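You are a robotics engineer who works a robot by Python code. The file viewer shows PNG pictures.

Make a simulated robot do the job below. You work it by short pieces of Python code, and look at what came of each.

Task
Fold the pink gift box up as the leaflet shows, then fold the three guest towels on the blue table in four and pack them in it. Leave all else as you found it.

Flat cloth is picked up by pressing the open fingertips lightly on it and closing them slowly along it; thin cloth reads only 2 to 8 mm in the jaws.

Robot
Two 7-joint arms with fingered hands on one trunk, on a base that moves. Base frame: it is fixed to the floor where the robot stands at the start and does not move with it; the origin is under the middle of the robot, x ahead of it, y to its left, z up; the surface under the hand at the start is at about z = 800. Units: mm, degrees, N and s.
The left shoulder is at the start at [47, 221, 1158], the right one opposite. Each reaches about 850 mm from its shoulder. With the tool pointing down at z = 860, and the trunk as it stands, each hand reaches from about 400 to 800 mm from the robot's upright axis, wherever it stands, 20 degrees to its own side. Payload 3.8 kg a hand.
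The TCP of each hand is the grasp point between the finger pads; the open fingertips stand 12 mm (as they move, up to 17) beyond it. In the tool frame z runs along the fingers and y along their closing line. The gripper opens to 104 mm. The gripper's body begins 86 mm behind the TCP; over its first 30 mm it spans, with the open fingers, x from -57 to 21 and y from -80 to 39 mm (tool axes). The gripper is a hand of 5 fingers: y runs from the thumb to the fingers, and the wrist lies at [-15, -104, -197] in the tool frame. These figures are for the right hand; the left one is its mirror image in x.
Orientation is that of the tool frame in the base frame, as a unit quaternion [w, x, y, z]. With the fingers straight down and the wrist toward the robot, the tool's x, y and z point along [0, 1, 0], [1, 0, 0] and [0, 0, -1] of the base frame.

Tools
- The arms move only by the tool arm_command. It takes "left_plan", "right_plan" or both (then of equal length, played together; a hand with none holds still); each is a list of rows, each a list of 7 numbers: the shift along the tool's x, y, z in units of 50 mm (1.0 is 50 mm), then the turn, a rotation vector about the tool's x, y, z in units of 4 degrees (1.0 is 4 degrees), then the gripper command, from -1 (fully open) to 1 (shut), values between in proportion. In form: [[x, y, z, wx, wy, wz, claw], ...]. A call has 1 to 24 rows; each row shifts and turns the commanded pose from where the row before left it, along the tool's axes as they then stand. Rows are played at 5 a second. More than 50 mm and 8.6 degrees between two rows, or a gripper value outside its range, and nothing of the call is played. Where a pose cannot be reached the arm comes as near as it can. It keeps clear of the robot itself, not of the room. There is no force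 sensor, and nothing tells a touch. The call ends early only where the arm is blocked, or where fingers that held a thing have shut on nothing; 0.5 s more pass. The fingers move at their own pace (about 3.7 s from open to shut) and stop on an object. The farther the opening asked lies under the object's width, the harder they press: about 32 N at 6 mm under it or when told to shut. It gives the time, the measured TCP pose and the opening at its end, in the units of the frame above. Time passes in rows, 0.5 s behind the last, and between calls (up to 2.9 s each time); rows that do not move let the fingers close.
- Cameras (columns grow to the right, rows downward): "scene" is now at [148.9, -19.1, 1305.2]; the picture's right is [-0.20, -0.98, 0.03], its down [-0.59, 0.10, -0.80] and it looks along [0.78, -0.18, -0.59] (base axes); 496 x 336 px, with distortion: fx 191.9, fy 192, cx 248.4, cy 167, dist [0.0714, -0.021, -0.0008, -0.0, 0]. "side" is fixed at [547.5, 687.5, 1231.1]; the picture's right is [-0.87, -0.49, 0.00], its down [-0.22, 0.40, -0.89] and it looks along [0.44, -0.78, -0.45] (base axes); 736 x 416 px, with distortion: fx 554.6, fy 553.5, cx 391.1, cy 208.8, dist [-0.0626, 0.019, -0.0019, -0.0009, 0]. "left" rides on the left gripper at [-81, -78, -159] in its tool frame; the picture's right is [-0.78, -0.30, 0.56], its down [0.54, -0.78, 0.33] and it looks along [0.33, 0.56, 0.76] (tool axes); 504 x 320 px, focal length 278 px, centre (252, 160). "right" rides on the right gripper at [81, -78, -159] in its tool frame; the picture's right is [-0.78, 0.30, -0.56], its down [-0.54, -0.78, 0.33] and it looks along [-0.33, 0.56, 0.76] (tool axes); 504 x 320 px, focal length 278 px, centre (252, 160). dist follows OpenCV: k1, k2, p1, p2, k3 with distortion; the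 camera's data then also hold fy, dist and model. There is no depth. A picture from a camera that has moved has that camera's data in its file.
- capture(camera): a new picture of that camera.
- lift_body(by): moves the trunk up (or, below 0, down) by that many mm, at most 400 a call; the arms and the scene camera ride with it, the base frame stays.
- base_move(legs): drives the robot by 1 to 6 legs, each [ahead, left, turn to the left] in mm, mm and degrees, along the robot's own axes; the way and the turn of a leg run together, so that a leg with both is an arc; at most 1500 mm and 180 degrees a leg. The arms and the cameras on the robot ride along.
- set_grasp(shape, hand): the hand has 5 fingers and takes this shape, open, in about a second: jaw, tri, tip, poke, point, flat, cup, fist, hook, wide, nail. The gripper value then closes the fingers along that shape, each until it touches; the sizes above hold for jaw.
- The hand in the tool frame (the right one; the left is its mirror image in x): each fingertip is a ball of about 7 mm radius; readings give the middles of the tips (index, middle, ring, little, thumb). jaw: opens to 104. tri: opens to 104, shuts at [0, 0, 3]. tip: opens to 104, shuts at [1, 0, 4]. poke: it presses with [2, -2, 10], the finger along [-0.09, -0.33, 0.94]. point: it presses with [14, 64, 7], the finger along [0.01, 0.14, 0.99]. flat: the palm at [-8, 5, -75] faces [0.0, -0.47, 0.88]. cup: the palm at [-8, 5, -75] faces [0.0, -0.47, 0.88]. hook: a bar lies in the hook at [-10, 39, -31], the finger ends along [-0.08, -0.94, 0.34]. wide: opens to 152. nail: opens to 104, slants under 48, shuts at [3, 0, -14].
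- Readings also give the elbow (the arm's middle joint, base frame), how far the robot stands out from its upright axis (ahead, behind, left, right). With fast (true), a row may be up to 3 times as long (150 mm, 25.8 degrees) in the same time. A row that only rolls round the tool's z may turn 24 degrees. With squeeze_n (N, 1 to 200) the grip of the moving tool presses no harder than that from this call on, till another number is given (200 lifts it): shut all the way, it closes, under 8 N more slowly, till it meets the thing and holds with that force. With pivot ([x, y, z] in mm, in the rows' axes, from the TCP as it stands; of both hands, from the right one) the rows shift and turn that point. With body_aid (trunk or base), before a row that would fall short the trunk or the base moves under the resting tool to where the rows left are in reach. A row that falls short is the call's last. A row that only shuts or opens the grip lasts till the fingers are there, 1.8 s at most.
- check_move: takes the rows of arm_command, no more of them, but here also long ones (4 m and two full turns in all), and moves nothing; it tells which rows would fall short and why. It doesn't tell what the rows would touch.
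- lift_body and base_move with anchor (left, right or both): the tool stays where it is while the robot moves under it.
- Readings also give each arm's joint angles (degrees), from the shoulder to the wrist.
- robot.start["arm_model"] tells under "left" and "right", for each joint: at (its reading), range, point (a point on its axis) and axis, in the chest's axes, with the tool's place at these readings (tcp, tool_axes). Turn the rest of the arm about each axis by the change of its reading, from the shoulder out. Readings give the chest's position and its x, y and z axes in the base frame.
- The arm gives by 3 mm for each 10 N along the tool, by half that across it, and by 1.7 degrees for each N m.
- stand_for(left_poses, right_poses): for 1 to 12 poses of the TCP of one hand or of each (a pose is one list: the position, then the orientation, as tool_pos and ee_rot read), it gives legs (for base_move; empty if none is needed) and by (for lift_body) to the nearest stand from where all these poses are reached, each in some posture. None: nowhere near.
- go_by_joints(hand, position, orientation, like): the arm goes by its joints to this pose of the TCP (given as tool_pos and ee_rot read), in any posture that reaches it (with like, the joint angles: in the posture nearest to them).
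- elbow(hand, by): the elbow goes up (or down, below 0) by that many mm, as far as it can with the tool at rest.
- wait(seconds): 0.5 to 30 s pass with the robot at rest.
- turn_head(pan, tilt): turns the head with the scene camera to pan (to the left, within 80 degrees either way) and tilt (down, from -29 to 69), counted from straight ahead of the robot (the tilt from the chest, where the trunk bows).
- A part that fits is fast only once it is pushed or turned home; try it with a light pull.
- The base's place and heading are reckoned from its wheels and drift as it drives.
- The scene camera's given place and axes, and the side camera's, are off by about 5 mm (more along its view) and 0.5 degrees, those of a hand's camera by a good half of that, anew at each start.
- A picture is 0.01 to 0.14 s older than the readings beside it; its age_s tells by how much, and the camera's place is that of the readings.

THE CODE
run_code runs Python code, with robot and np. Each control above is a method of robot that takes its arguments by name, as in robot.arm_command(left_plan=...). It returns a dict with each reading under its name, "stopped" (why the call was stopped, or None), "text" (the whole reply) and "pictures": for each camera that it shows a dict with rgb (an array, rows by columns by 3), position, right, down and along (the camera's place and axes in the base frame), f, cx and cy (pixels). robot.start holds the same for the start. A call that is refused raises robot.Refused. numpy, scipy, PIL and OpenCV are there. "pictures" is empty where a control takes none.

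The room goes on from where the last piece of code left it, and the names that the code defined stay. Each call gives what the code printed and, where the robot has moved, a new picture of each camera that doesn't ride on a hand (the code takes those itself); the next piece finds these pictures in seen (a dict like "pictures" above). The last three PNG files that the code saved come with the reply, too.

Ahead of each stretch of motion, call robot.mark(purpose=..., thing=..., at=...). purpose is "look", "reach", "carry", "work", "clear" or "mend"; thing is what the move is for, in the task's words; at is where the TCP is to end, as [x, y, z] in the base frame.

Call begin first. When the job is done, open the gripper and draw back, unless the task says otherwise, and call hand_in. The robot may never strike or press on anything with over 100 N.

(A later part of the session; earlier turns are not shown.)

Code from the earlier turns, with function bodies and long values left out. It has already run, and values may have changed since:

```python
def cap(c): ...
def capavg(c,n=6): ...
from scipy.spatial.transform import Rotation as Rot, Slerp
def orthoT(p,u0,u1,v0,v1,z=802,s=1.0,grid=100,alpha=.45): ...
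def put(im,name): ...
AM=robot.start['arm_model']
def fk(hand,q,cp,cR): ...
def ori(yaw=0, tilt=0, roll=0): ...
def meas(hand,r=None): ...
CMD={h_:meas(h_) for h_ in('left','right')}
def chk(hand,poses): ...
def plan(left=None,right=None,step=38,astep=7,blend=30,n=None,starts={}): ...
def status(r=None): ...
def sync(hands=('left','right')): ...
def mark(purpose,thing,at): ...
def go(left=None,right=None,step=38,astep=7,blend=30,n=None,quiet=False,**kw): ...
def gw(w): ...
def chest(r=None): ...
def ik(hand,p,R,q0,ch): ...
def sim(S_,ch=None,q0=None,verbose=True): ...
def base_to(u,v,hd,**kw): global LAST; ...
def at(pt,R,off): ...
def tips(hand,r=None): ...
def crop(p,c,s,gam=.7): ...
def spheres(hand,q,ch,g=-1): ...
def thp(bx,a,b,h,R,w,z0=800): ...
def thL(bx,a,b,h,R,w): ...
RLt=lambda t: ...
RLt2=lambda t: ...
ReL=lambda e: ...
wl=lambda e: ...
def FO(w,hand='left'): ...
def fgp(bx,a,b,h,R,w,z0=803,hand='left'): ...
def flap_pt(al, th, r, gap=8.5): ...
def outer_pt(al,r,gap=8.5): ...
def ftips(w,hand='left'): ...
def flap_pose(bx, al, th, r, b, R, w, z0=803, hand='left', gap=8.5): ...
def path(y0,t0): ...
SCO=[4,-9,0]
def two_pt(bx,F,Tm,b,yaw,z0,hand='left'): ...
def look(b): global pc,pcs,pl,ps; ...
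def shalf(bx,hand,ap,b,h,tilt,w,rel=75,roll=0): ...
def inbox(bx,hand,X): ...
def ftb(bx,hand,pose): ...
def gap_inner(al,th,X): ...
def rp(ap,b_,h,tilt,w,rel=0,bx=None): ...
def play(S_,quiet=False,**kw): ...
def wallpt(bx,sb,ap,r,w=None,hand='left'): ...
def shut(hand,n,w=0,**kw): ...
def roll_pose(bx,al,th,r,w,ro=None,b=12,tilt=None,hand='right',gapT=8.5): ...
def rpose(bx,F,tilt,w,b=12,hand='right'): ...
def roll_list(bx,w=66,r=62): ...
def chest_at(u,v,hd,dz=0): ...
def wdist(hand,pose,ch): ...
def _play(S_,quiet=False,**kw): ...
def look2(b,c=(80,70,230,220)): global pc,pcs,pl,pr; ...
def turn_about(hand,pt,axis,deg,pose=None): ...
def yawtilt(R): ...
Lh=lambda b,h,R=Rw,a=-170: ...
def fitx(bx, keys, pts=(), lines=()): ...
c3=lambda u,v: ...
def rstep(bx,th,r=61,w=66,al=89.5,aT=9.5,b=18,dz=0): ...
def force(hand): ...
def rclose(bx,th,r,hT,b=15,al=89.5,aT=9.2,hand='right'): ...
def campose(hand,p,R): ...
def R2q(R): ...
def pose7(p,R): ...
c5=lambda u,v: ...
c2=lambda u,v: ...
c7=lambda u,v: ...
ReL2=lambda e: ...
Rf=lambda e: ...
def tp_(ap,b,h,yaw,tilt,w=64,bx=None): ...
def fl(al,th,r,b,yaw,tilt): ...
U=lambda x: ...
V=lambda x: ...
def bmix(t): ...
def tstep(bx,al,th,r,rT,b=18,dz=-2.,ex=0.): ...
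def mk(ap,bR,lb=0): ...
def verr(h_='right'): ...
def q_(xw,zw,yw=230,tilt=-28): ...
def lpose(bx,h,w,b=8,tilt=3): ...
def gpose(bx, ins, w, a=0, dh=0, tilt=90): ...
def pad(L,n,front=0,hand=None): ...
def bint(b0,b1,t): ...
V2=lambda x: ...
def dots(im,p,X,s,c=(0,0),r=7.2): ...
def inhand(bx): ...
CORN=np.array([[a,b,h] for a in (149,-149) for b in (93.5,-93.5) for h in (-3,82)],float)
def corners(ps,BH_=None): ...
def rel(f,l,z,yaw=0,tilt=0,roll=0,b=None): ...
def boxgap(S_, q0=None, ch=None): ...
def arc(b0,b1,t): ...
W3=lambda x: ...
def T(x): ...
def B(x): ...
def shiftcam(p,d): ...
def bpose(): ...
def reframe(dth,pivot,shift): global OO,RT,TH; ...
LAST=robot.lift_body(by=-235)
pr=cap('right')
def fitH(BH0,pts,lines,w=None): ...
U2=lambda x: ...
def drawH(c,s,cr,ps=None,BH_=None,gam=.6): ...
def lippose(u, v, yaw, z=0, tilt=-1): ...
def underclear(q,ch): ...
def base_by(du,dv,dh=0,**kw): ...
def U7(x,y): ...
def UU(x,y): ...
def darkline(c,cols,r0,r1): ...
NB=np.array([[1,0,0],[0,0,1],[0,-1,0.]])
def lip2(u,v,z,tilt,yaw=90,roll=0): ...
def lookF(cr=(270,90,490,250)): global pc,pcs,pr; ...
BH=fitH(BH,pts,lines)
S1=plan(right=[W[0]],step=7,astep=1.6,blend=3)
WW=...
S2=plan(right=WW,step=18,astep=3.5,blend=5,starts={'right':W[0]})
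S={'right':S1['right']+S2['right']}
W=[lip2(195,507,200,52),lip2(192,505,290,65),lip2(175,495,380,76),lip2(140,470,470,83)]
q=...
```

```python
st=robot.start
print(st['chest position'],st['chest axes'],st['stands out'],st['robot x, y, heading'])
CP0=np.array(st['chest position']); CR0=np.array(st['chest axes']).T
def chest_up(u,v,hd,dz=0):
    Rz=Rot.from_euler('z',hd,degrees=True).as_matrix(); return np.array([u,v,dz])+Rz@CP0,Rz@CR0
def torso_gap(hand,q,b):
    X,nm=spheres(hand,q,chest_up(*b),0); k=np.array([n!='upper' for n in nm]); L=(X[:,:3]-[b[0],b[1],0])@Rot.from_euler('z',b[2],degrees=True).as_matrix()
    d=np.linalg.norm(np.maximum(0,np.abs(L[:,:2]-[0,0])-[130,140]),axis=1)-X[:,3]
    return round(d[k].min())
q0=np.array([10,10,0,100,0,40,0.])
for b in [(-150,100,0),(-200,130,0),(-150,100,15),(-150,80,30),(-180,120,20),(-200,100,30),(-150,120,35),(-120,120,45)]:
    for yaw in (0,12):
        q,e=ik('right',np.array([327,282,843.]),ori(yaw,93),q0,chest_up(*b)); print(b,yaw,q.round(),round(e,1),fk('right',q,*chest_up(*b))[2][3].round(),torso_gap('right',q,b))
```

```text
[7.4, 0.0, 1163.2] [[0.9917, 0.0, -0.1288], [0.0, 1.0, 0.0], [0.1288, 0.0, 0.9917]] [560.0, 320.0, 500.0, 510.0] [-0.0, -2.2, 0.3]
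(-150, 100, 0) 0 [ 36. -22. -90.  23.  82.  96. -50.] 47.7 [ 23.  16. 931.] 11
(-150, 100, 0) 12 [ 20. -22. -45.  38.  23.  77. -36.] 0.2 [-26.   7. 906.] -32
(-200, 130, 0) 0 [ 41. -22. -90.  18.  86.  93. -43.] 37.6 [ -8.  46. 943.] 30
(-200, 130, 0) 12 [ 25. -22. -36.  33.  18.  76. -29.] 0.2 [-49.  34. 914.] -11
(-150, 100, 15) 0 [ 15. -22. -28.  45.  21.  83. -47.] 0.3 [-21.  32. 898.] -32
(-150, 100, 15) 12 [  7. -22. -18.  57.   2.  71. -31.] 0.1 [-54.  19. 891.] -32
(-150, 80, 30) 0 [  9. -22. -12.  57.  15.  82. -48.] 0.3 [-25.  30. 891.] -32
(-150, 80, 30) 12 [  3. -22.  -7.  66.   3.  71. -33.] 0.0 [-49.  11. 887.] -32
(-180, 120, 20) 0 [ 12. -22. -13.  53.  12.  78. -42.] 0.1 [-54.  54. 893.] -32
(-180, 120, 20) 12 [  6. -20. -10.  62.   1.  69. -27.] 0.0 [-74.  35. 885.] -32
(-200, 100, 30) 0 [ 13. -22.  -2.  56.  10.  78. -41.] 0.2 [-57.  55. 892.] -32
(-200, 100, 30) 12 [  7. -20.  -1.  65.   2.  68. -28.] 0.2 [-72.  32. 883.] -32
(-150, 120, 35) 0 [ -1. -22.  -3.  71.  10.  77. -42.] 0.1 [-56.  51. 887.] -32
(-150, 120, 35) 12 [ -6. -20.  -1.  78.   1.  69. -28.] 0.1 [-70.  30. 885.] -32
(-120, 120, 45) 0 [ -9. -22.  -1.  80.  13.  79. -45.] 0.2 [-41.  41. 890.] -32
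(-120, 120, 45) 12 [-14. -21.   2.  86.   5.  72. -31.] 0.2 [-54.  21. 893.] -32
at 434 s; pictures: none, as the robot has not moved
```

```python
status()
tg=(np.array([112,288,570.]),ori(90,94),1.)
S=plan(right=[tg],step=28,astep=4)
q=sim(S); print(underclear(q['right'],chest()),corners(tg).round()[[1,3,5,7]].tolist())
mark('carry','box with the beige towel, back to the table',tg[0]+[0,0,235])
play(S,squeeze_n=20)
LAST=robot.lift_body(by=235); print(LAST['stopped'],LAST['chest position'],LAST['stands out']); sync(); status()
lookF((230,40,490,220))
```

```text
left tcp [-521.7   67.2  285.5] err [ 0.   0.  -0.1] 0.0 w 49.4 elb [-580. -124.  796.] q [-44, 55, 2, 97, 16, 16, 16]
right tcp [127.6 291.9 447. ] err [-0.1 -1.3  0.1] 0.2 w 73.8 elb [127. -97. 610.] q [-2, 5, 2, 74, 4, 87, 1]
6 rows {'right ik': (0, 5, ''), 'right stand': (314, 5, 'upper'), 'right table': (149, 0, 'j6'), 'right wall': (166, 0, 'fing'), 'arms': (332, 0, 'upper/upper')}
   right [-18.   4.   2. 106.   5.  74.   0.] elbow [ 124. -161.  655.]
[(176, 'upper'), (206, 'upper'), (250, 'fing'), (210, 'thumb')] [[-23.0, 275.0, 619.0], [-26.0, 461.0, 609.0], [275.0, 278.0, 610.0], [272.0, 465.0, 600.0]]
left tcp [-521.7   67.2  285.5] err [ 0.   0.  -0.1] 0.0 w 49.4 elb [-580. -124.  796.] q [-44, 55, 2, 97, 16, 16, 16]
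right tcp [112.2 287.1 570.3] err [ 0.2 -0.9  0.3] 0.2 w 73.6 elb [ 172. -154.  660.] q [-18, 14, -5, 106, 15, 76, -9]
None [-68.8, -140.2, 1162.9] [420.0, 390.0, 530.0, 320.0]
left tcp [-521.4   67.3  519.5] err [0. 0. 0.] 0.0 w 49.4 elb [-586. -156. 1018.] q [-32, 60, -25, 83, 16, 12, 24]
right tcp [111.8 286.8 804.1] err [0. 0. 0.] 0.0 w 74.4 elb [ 145. -165.  885.] q [-18, 9, -4, 84, 11, 73, -4]
lip [[-26.0, 460.0, 843.0], [272.0, 463.0, 834.0]] heel [[-28.0, 456.0, 758.0], [270.0, 459.0, 749.0]] [[6.8, 40.2, 3.1], [-10.7, 32.1, 4.0], [-28.8, 38.5, -0.3], [-42.6, 43.7, -14.0], [-1.1, -52.5, 2.7]]
at 440 s; pictures: scene, side, a.png, b.png
```

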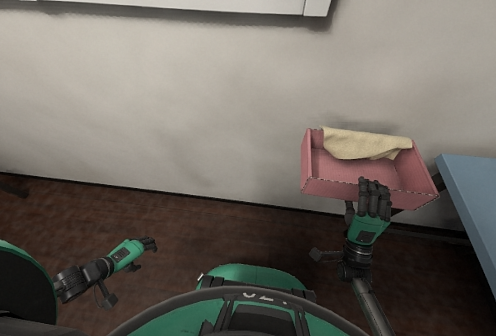

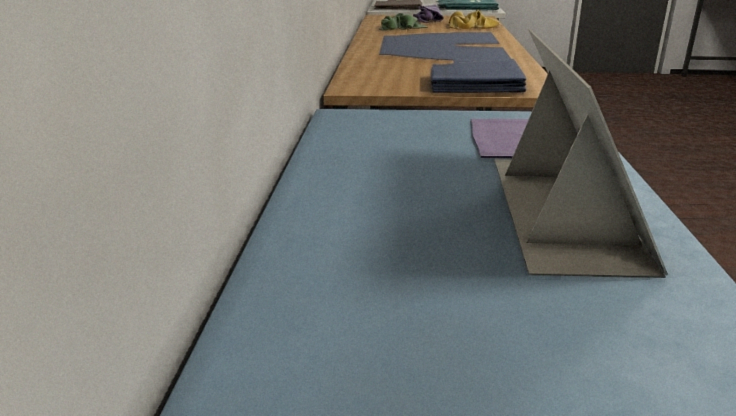

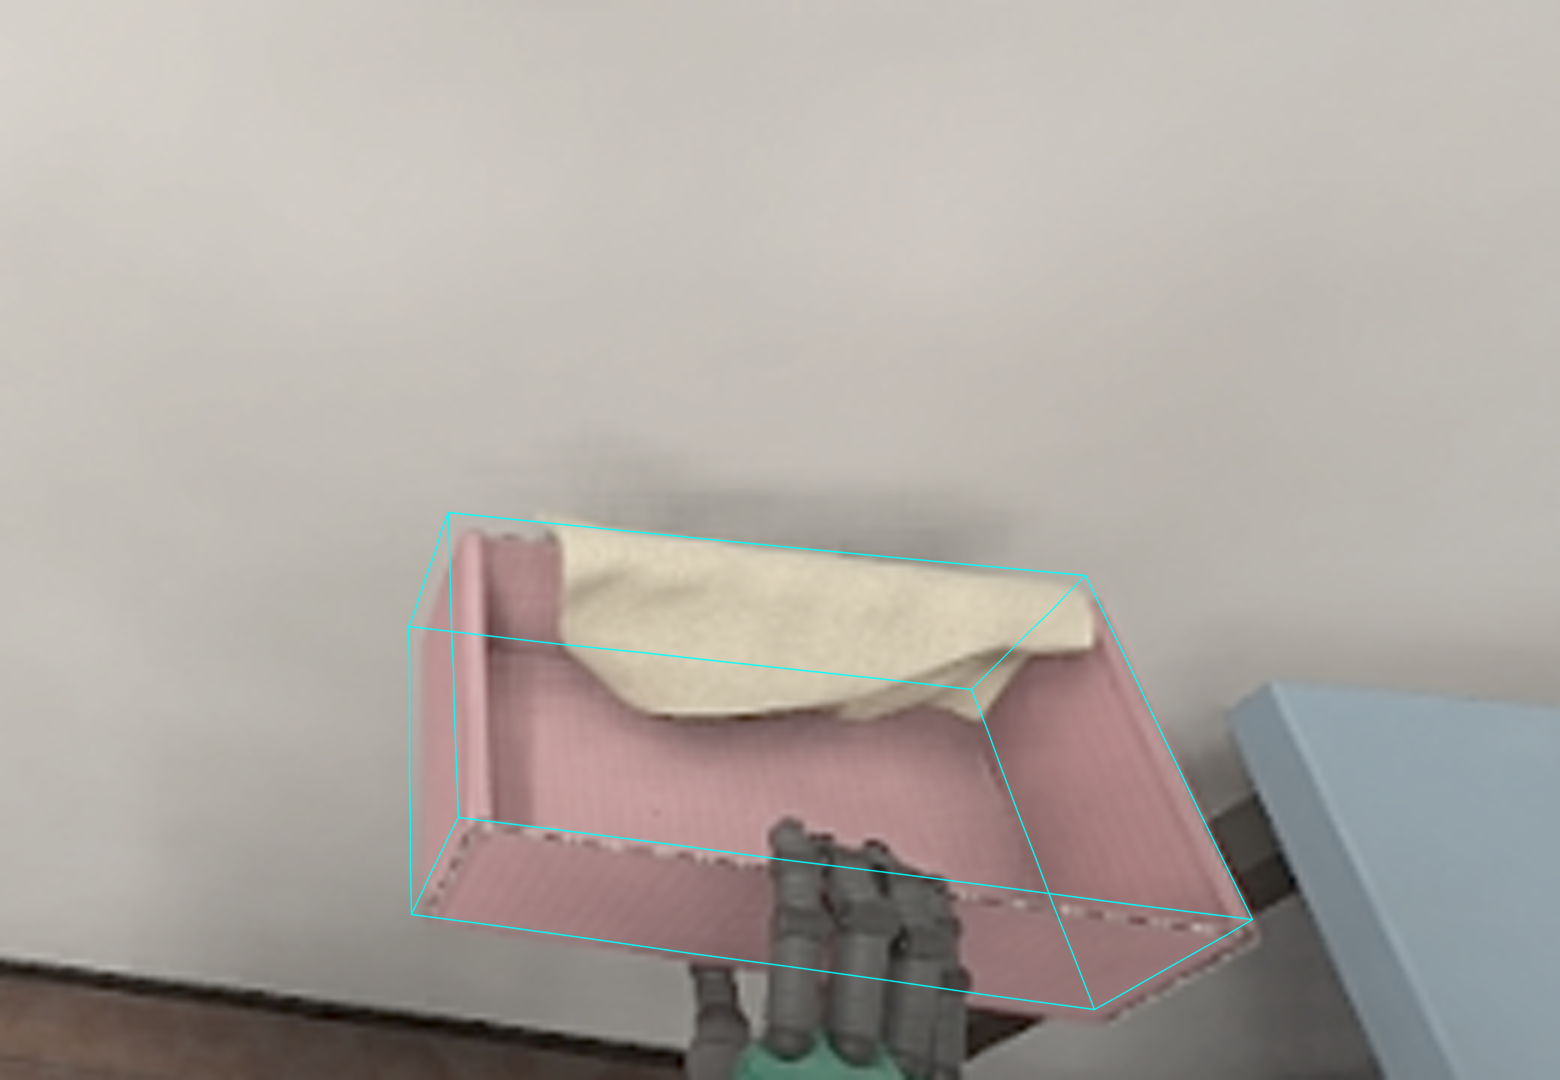

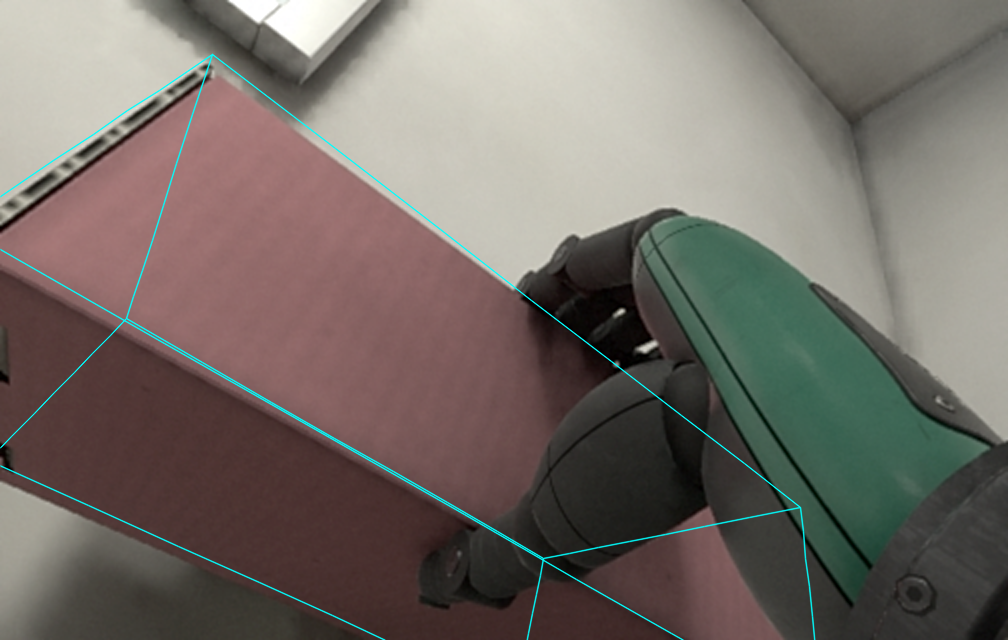

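```python
pts=[(pr,CORN[1],UU(210,64))]
lines=[(pr,CORN[0],CORN[4],[UU(10,272),UU(300,435),UU(640,622)]),(pr,CORN[2],CORN[6],[UU(5,480),UU(335,637)]),(pr,CORN[1],CORN[5],[UU(300,130),UU(500,280)]),(pr,CORN[0],CORN[1],[UU(5,203)])]
BH=fitH(BH,pts,lines); print(corners(meas('right')).round())
def boxpose(c,yaw,tilt=90,roll=0):
    # tool pose that puts the box's bottom centre at c
    Rb=ori(yaw,tilt,roll)@NB; R=Rb@BH[1].T; return (np.array(c,float)-R@(BH[0]+BH[1]@[0,0,-3.]),R,1.)
b=bpose(); Rzb=Rot.from_euler('z',b[2],degrees=True)
cR=np.array([b[0],b[1],0])+Rzb.apply([480,-215,865])
tg=boxpose(cR,b[2]-10,91); print(tg[0],yawtilt(tg[1]),corners(tg).round()[[1,3,5,7]].tolist())
tl=rel(95,340,490,0,-8)
S=plan(right=[tg],left=[tl],step=26,astep=4)
q=sim(S)
for bb in [(-145,-35,66),(-170,50,42)]:
    for h in ('left','right'):
        X,nm=spheres(h,q[h],chest_up(*bb),0); j=(X[:,1]+X[:,3]).argmax(); k=(X[:,0]+X[:,3]).argmax(); print(bb,h,'vmax',round(X[j,1]+X[j,3]),nm[j],'umax',round(X[k,0]+X[k,3]),nm[k])
tp=boxpose([399,282,800.5],25); qq,e=ik('right',tp[0],tp[1],q['right'],chest_up(-170,50,42)); print(tp[0],qq.round(),e,torso_gap('right',qq,(-170,50,42)),corners(tp).round()[[0,2,4,6]].tolist())
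```

```text
[-3.3 -4.6 -4.1  0.6 -1.2  0.1] res [ 0.2  0.  -0.   0.4 -0.5 -0.8  2.3 -0.3 -0.1  0.3]
[[-25. 268. 765.]
 [-22. 274. 850.]
 [-23. 455. 753.]
 [-20. 461. 838.]
 [273. 265. 755.]
 [276. 271. 840.]
 [275. 452. 742.]
 [278. 457. 827.]]
[ 59.99760601 290.03935548 908.36731665] (np.float64(81.3), np.float64(80.9)) [[-76.0, 294.0, 948.0], [-46.0, 478.0, 952.0], [218.0, 247.0, 948.0], [248.0, 431.0, 952.0]]
8 rows {'left ik': (0, 7, ''), 'left stand': (828, 0, 'upper'), 'left table': (695, 7, 'cam'), 'left wall': (346, 0, 'fing'), 'right ik': (0, 7, ''), 'right stand': (275, 0, 'upper'), 'right table': (161, 0, 'upper'), 'right wall': (169, 6, 'thumb'), 'arms': (332, 0, 'upper/upper')}
   left [-48.  27.  -1.  91.  12.  -6.  14.] elbow [-470. -273.  984.]
   right [-24.  -0.  -7. 105.   7.  63. -19.] elbow [  98. -194.  893.]
(-145, -35, 66) left vmax 262 fing umax -273 upper
(-145, -35, 66) right vmax 272 thumb umax 221 fing
(-170, 50, 42) left vmax 441 fing umax -228 upper
(-170, 50, 42) right vmax 195 fing umax 274 fing
[323.68930281 262.61970591 845.20827755] [  0.  -7.  -5.  74.   8.  70. -24.] 0.11917875855479916 0 [[251.0, 378.0, 800.0], [421.0, 457.0, 800.0], [377.0, 107.0, 800.0], [547.0, 186.0, 800.0]]
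at 440 s; pictures: none, as the robot has not moved
```

```python
mark('carry','box with the beige towel, back to the table',tp[0])
play(S,squeeze_n=20)
base_to(-170,50,42)
LAST=robot.turn_head(pan=-22,tilt=30)
pc=capavg('scene',6); pcs=shiftcam(pc,SCO); pr=cap('right')
put(drawH(pcs,3,(0,0,496,336)),'a.png')
put(orthoT(pcs,250,1100,-800,550,800,1.0),'b.png')
```

```text
left tcp [-463.4  -30.6  491.3] err [-0.8 -0.9  1.3] 0.4 w 49.4 elb [-473. -272.  986.] q [-48, 27, -2, 91, 12, -6, 15]
right tcp [ 60.5 290.4 909. ] err [0.5 0.3 0.6] 0.3 w 73.5 elb [ 155. -181.  893.] q [-22, 12, -16, 105, 22, 66, -30]
leg [139.9 115.9] -48.9
base [-164.3   50.8    0. ] 44.0 None [420.0, 330.0, 420.0, 350.0]
left tcp [-338.2  360.7  491.7] err [0. 0. 0.] 0.0 w 49.4 elb [-521.  202.  986.] q [-48, 28, -2, 91, 12, -7, 15]
right tcp [253.1 198.5 909.9] err [0. 0. 0.] 0.0 w 73.5 elb [ -26. -191.  893.] q [-21, 12, -16, 105, 22, 66, -30]
at 446 s; pictures: scene, side, a.png, b.png
```

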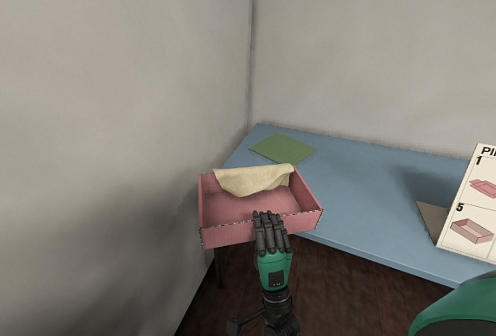

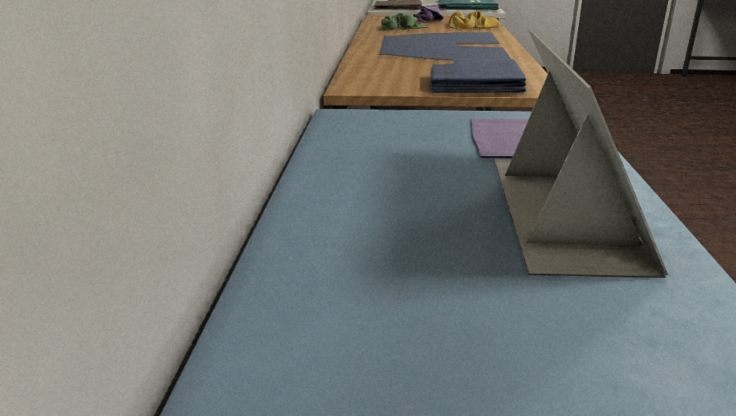

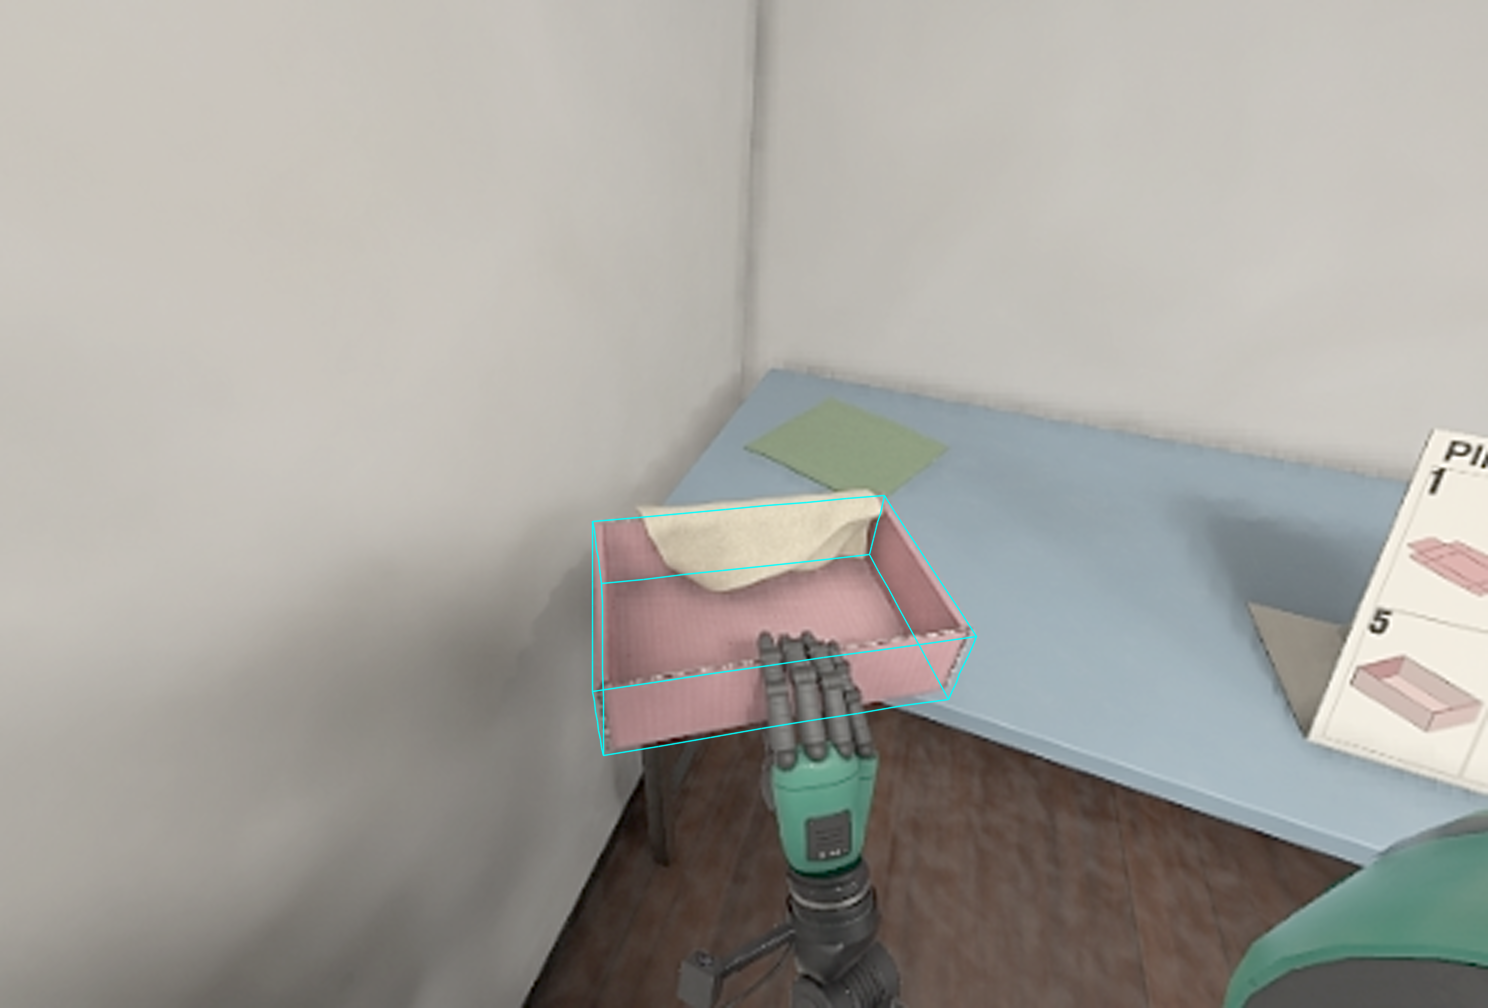

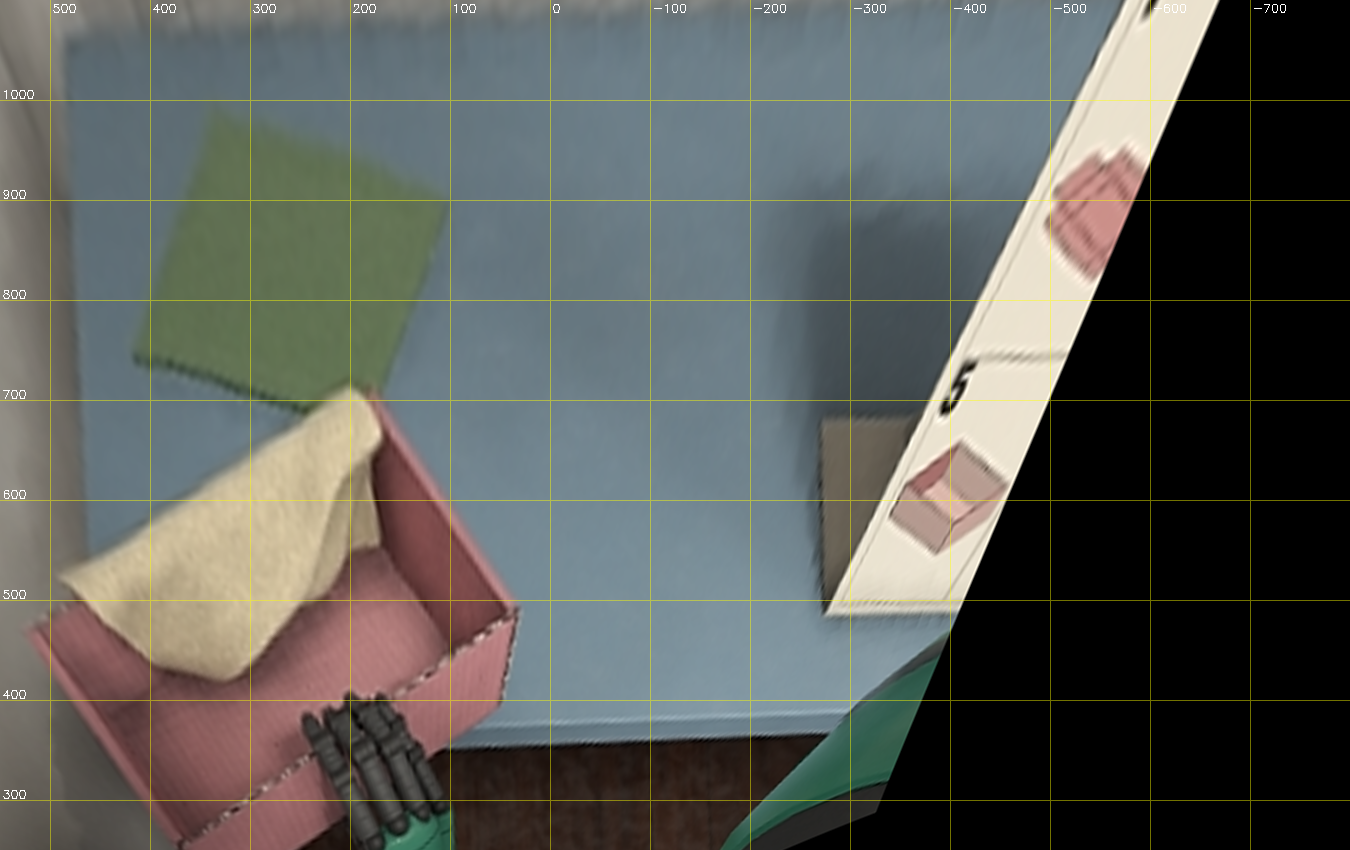

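```python
def register(obs,ref):
    A=np.array(obs,float); Bq=np.array(ref,float); a=A.mean(0); b=Bq.mean(0); A0=A-a; B0=Bq-b
    th=np.degrees(np.arctan2((A0[:,0]*B0[:,1]-A0[:,1]*B0[:,0]).sum(),(A0*B0).sum())); R2=Rot.from_euler('z',th,degrees=True).as_matrix()[:2,:2]
    print('rot',round(th,2),'shift',(b-a).round(1),'res',(A0@R2.T-B0).round().tolist()); return th,a,b-a
th,a,sh=register([(485,-277),(683,-271),(743,417),(992,338),(902,103)],[(440,-283),(635,-283),(720,383),(959,298),(860,66)])
reframe(th,a,sh)
put(orthoT(pcs,250,1100,-500,550,800,1.3),'b.png'); print(corners(meas('right')).round()); status()
```

```text
rot -2.36 shift [-38.2 -25.8] res [[-7.0, -8.0], [-4.0, -10.0], [-1.0, 9.0], [6.0, 4.0], [5.0, 5.0]]
base now [-202.2   63.2   41.6]
[[137. 300. 865.]
 [135. 299. 950.]
 [296. 398. 869.]
 [294. 397. 954.]
 [293.  47. 864.]
 [292.  46. 949.]
 [452. 145. 868.]
 [451. 144. 953.]]
left tcp [-363.1  380.3  491.6] err [ 0.   0.3 -0.1] 0.0 w 49.4 elb [-552.  229.  986.] q [-48, 27, -2, 91, 12, -6, 15]
right tcp [221.2 194.  909.7] err [ 0.2  0.4 -0.2] 0.0 w 73.5 elb [ -74. -185.  893.] q [-21, 12, -16, 105, 22, 66, -30]
at 446 s; pictures: b.png
```

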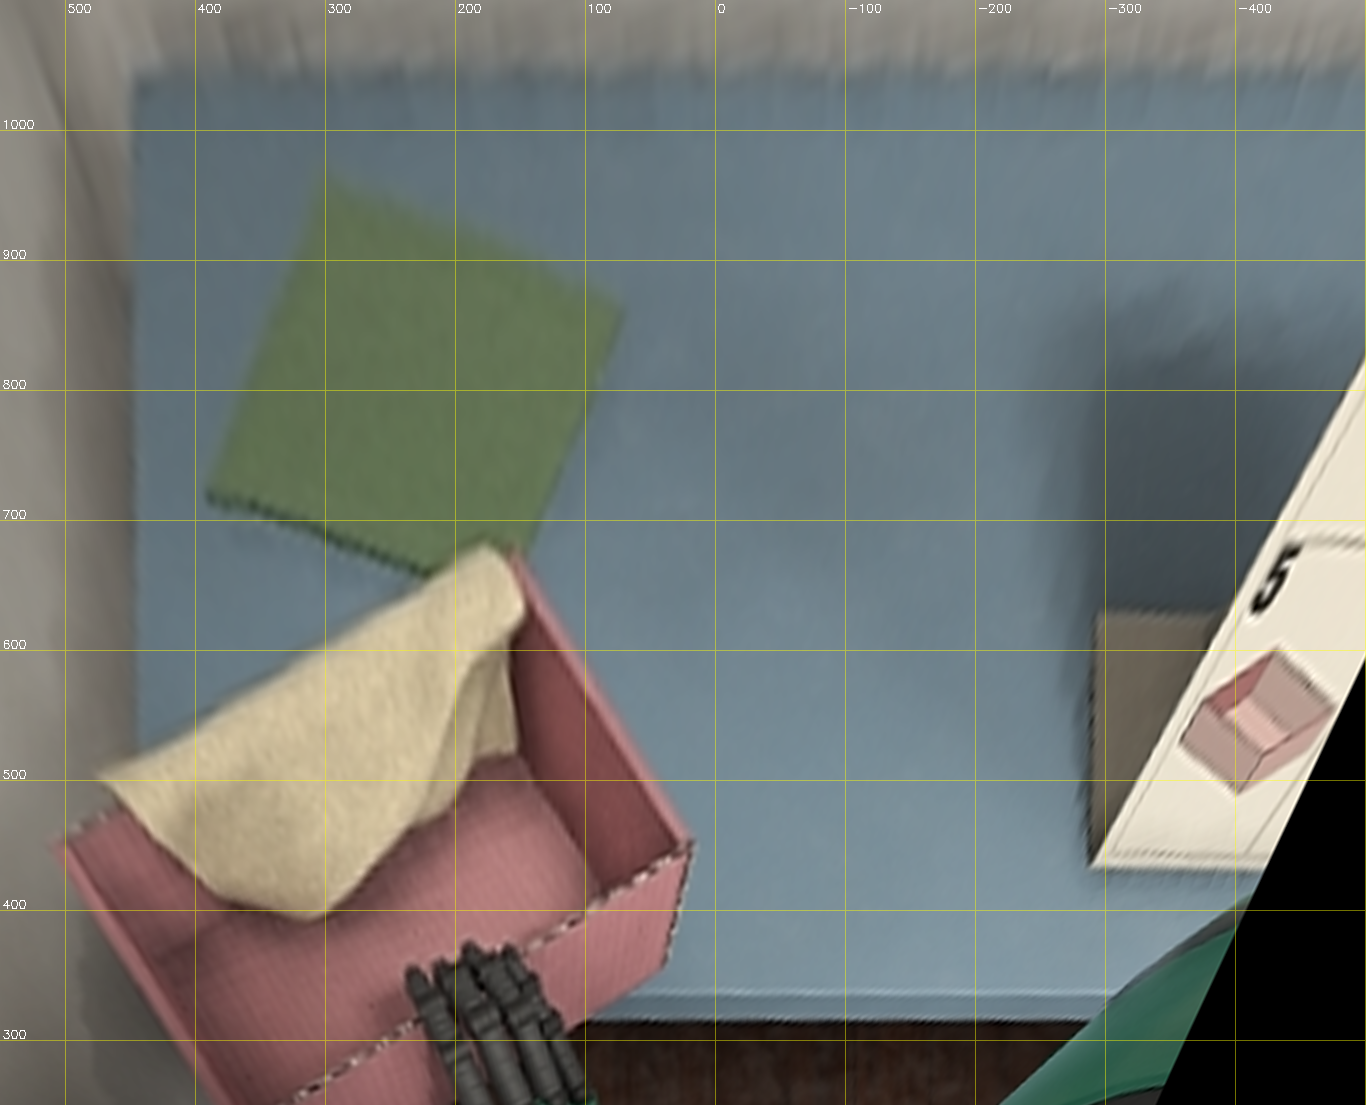

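```python
tp=boxpose([396,278,801],21); ta=(tp[0]+[0,0,40],tp[1],1.)
print(tp[0].round(),corners(tp).round()[[0,2,4,6]].tolist(), (tp[0]+tp[1]@np.array(LAST['right_fingertips'][4])).round())
S1=plan(right=[ta,(tp[0]+[0,0,14],tp[1],1.)],step=26,astep=4,blend=20)
S2=plan(right=[tp],step=7,starts={'right':S1['right'][-1]})
S={'right':S1['right']+S2['right']}
q=sim(S); print(torso_gap('right',q['right'],bpose()))
print(chk('right',[ta,tp]))
X,nm=spheres('right',q['right'],chest(),-0.5)
d=np.hypot(np.maximum(0,338-X[:,0]),np.maximum(0,np.abs(X[:,2]-785)-16))-X[:,3]; print([(nm[i],round(d[i])) for i in d.argsort()[:5]])
```

```text
[320. 264. 846.] [[255.0, 384.0, 801.0], [430.0, 451.0, 801.0], [362.0, 105.0, 801.0], [537.0, 172.0, 801.0]] [330. 265. 794.]
9 rows {'right ik': (0, 8, ''), 'right stand': (453, 8, 'upper'), 'right table': (88, 8, 'knuck'), 'right wall': (165, 5, 'cam'), 'arms': (332, 0, 'upper/upper')}
   right [  5.   1. -13.  71.  23.  72. -33.] elbow [-13. -59. 865.]
34
every row is in reach
right fingertips at the last pose, as now bent (base frame): [[192.0, 407.0, 885.0], [205.0, 396.0, 878.0], [215.0, 382.0, 883.0], [217.0, 362.0, 888.0], [207.0, 409.0, 793.0]]
[('thumb', 2), ('thumb', 26), ('thumb', 45), ('thumb', 51), ('thumb', 70)]
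at 446 s; pictures: scene, side
```

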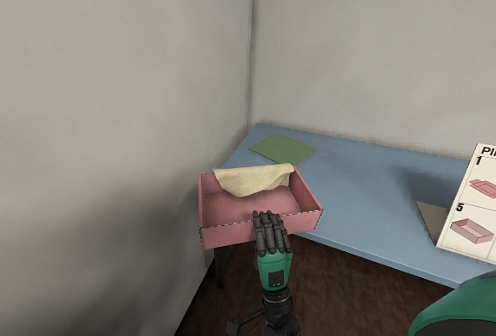

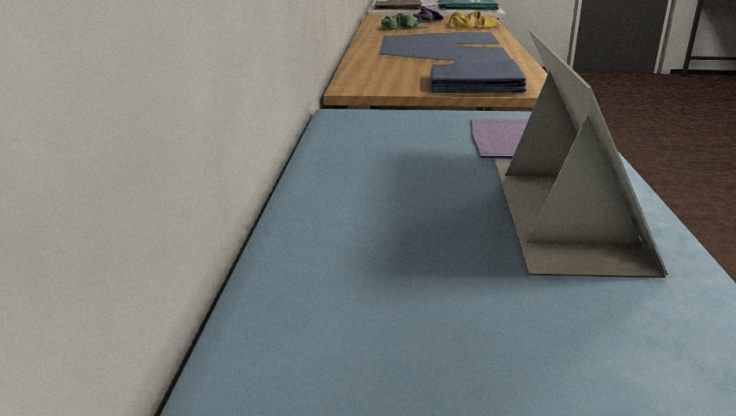

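```python
tp=boxpose([386,279,801.5],21); ta=(tp[0]+[0,0,42],tp[1],1.)
S1=plan(right=[ta,(tp[0]+[0,0,14],tp[1],1.)],step=26,astep=4,blend=20)
S2=plan(right=[tp],step=7,starts={'right':S1['right'][-1]})
mark('carry','box onto the table',tp[0])
play({'right':S1['right']+S2['right']},squeeze_n=20)
pc=capavg('scene',6); pcs=shiftcam(pc,SCO); pr=cap('right')
put(drawH(pcs,7,(170,120,370,270)),'a.png'); put(drawH(pr,2,(0,0,504,320),gam=.8),'b.png')
```

```text
left tcp [-363.3  380.2  491.6] err [-0.1  0.3 -0.1] 0.0 w 49.4 elb [-552.  229.  986.] q [-48, 28, -2, 91, 12, -7, 15]
right tcp [309.6 265.3 846.5] err [0.1 0.3 0.3] 0.3 w 73.6 elb [ 23. -82. 869.] q [7, 10, -27, 72, 39, 78, -42]
at 448 s; pictures: scene, side, a.png, b.png
```

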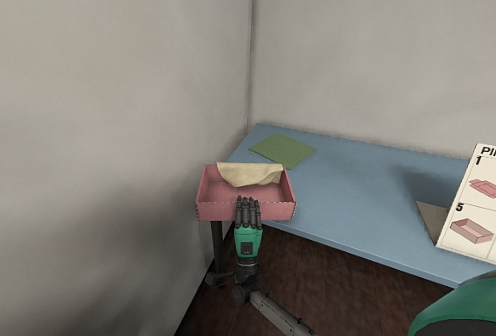

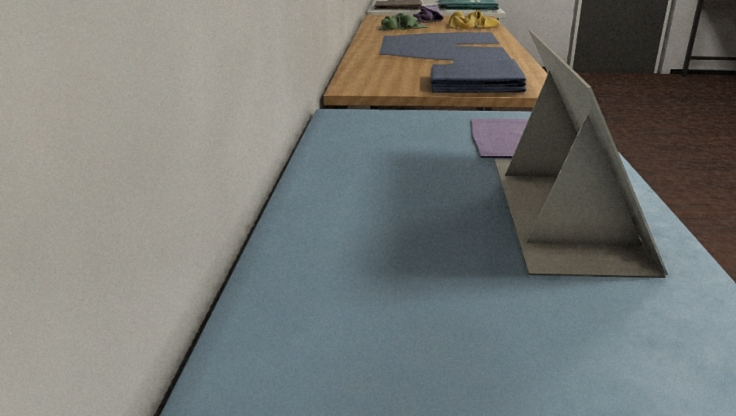

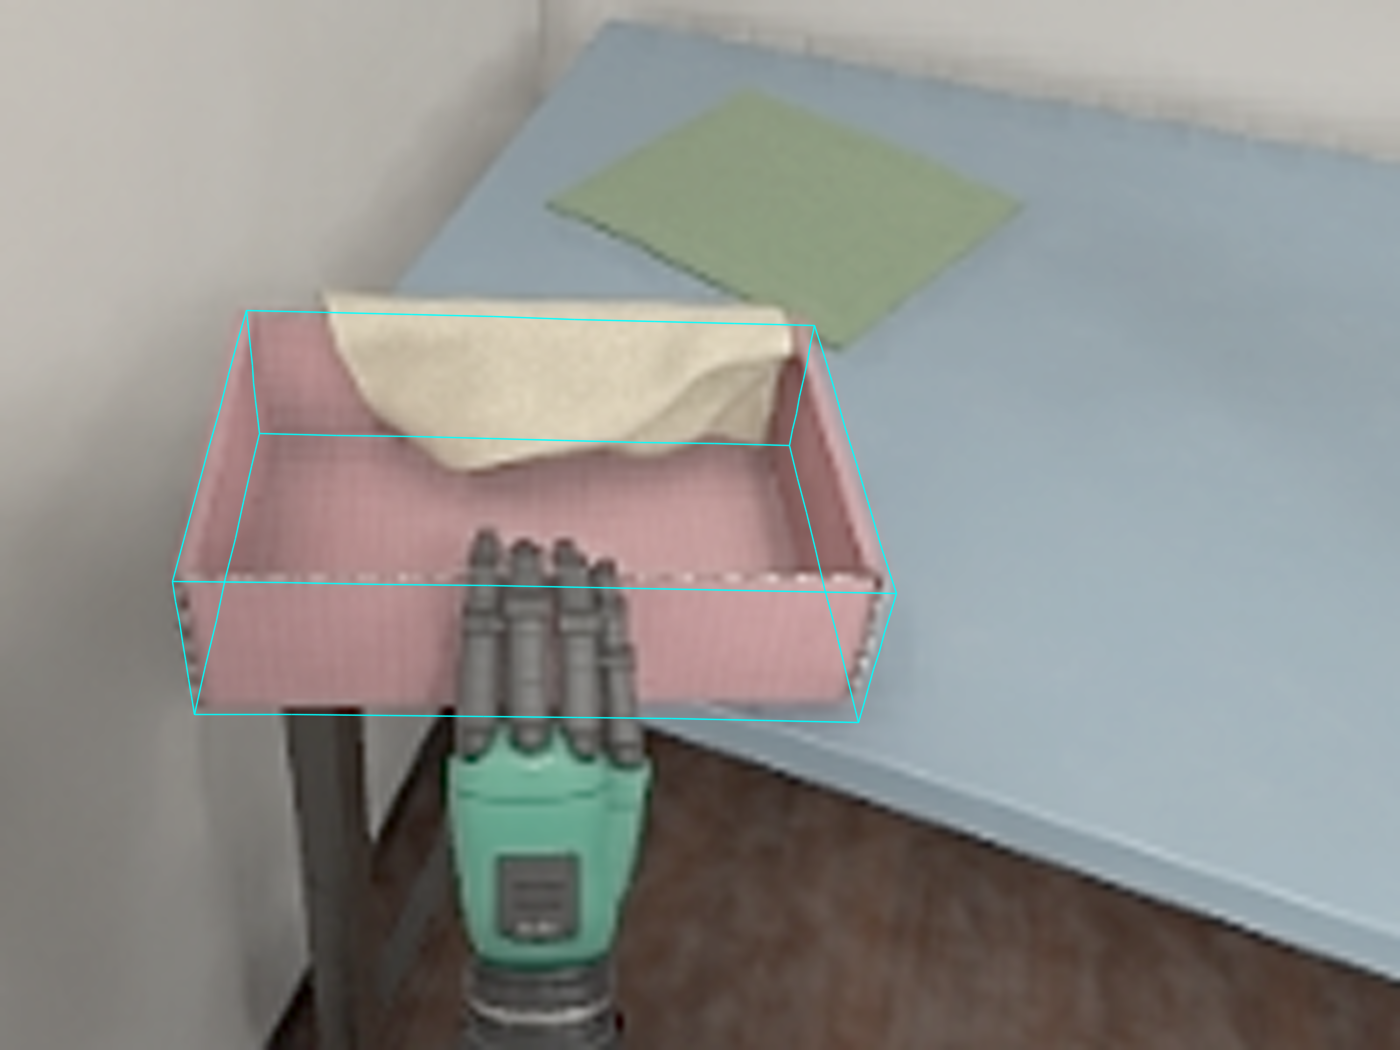

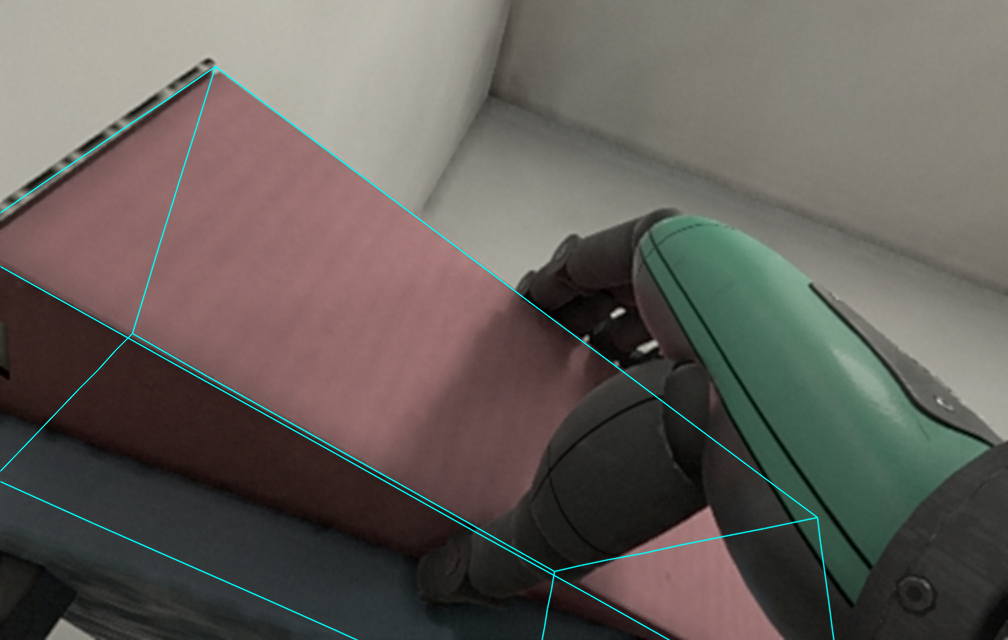

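```python
def pushsim(c0,yaw,d,disp,c=95):
    p=np.array(c0,float); th=np.radians(yaw); r=np.array([-93.5,d])
    for i in range(100):
        R2=np.array([[np.cos(th),-np.sin(th)],[np.sin(th),np.cos(th)]]); rw=R2@r; v=np.array(disp)/100
        w=(rw[0]*v[1]-rw[1]*v[0])/(c*c+rw@rw); p+=v-w*np.array([-rw[1],rw[0]]); th+=w
    return p.round(),round(np.degrees(th),1)
for c in (75,95,110): print(c,pushsim((388,280),21.5,50,(72,50),c))
mark('clear','box',CMD['right'][0])
p0,R0_=CMD['right'][:2]
play({'right':[(p0,R0_,gw(99))]},squeeze_n=20)
print(tips('right'))
pc=capavg('scene',6); pcs=shiftcam(pc,SCO); put(drawH(pcs,7,(170,120,370,270)),'a.png')
```

```text
75 (array([445., 287.]), np.float64(-3.6))
95 (array([449., 294.]), np.float64(1.2))
110 (array([452., 299.]), np.float64(4.2))
left tcp [-363.1  380.3  491.6] err [ 0.   0.3 -0.1] 0.0 w 49.4 elb [-552.  229.  986.] q [-48, 28, -2, 91, 12, -7, 15]
right tcp [309.5 265.2 846.2] err [-0.   0.3 -0. ] 0.2 w 101.5 elb [ 23. -82. 869.] q [7, 10, -27, 72, 39, 78, -42]
[[303.1 271.8 901.5]
 [309.3 255.4 903.7]
 [312.5 238.1 904.2]
 [301.4 216.7 900.4]
 [320.2 266.4 787.7]]
at 450 s; pictures: scene, side, a.png
```

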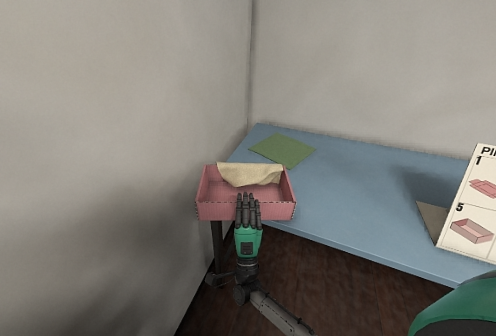

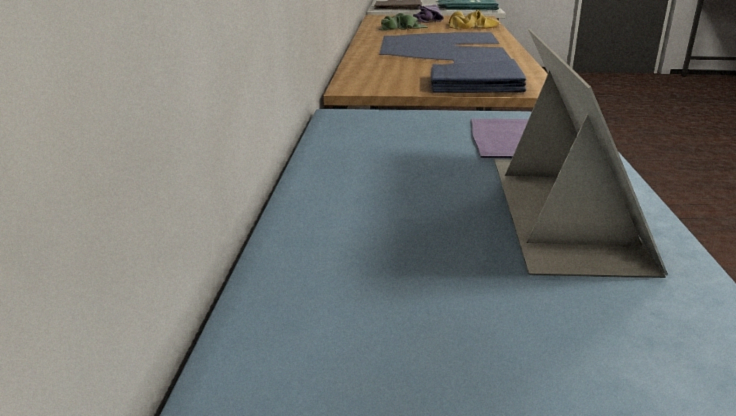

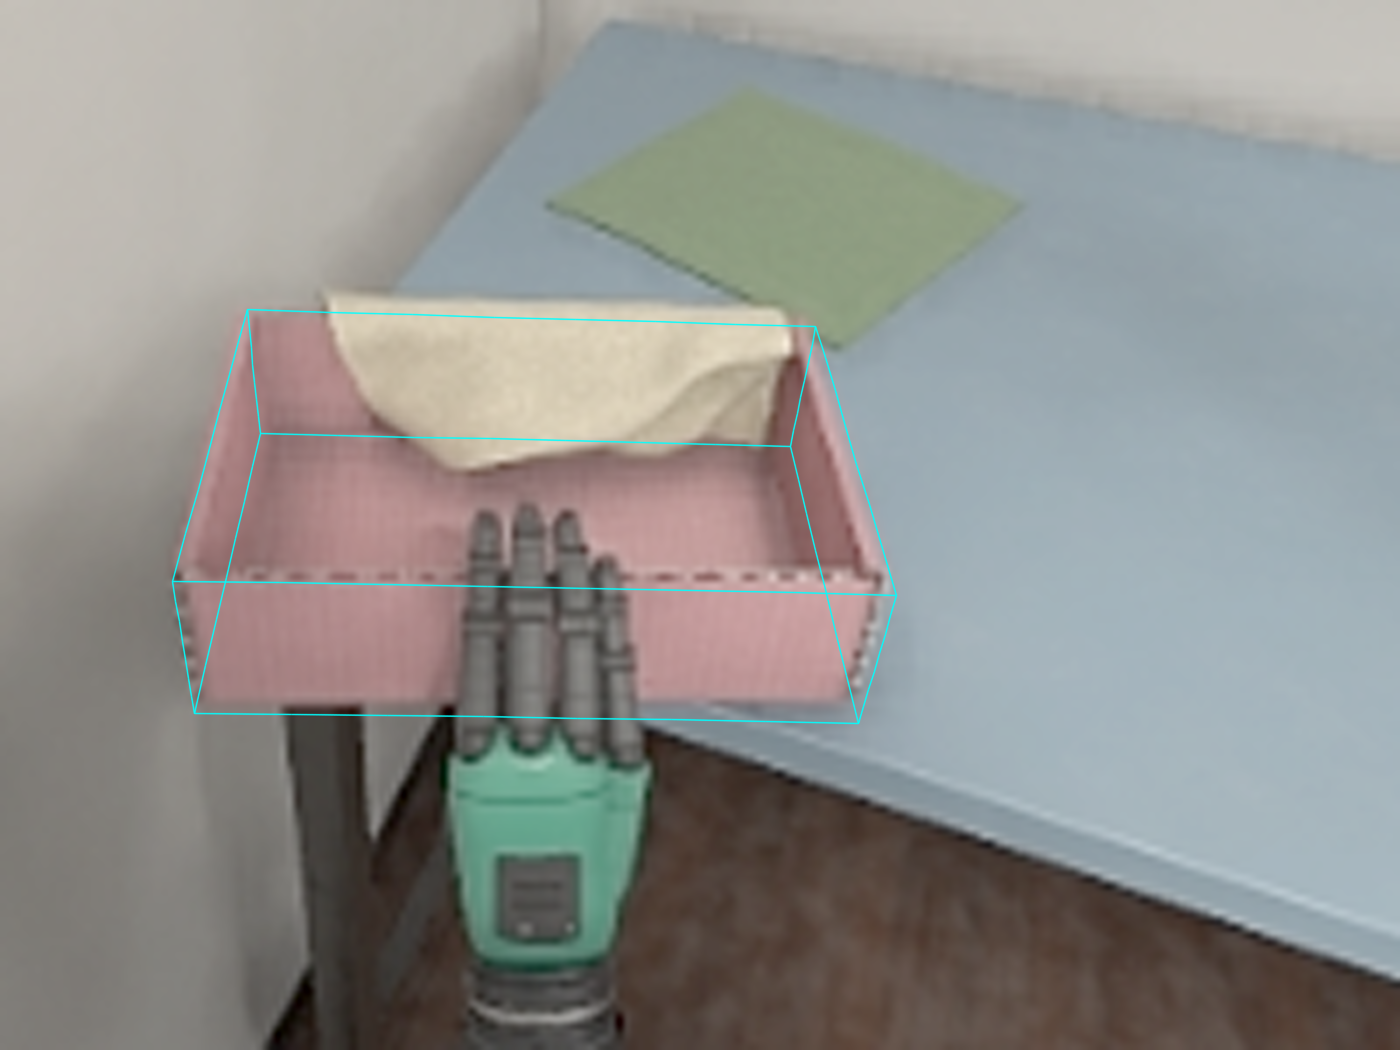

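```python
TO=np.array([0,-58.5,2.3]); R1=ori(20,92); R2=ori(15,86)
W1=[at([272,248,786],R0_,TO),at([262,272,815],R1,TO),at([266,287,838],R1,TO)]
W2=[at([278,292,838],R1,TO),at([349,344,838],R2,TO)]
S1=plan(right=W1,step=24,blend=12); S2=plan(right=W2,step=13,blend=5,starts={'right':S1['right'][-1]})
S={'right':S1['right']+S2['right']}; q=sim(S); print(torso_gap('right',q['right'],bpose()))
X,nm=spheres('right',q['right'],chest(),-0.9)
d=np.hypot(np.maximum(0,338-X[:,0]),np.maximum(0,np.abs(X[:,2]-785)-16))-X[:,3]; print([(nm[i],round(d[i])) for i in d.argsort()[:5]])
mark('work','push the box onto the table',W2[-1][0])
play(S)
pc=capavg('scene',6); pcs=shiftcam(pc,SCO); put(crop(pcs,(170,110,370,260),7),'a.png'); put(orthoT(pcs,250,750,0,550,885,2,50),'b.png')
```

```text
16 rows {'right ik': (0, 15, ''), 'right stand': (416, 0, 'upper'), 'right table': (90, 15, 'wrist'), 'right wall': (66, 15, 'cam'), 'arms': (332, 0, 'upper/upper')}
   right [ 15.  -2. -22.  76.  47.  61. -59.] elbow [ 13. -11. 873.]
21
[('thumb', 31), ('thumb', 37), ('thumb', 46), ('thumb', 53), ('thumb', 67)]
left tcp [-363.1  380.3  491.6] err [ 0.   0.3 -0.1] 0.0 w 49.4 elb [-552.  229.  986.] q [-48, 27, -2, 91, 12, -6, 15]
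right tcp [350.7 344.1 895.9] err [ 0.  -0.4 -0.6] 0.2 w 93.0 elb [ 42. -23. 876.] q [18, 4, -30, 76, 58, 66, -63]
at 454 s; pictures: scene, side, a.png, b.png
```

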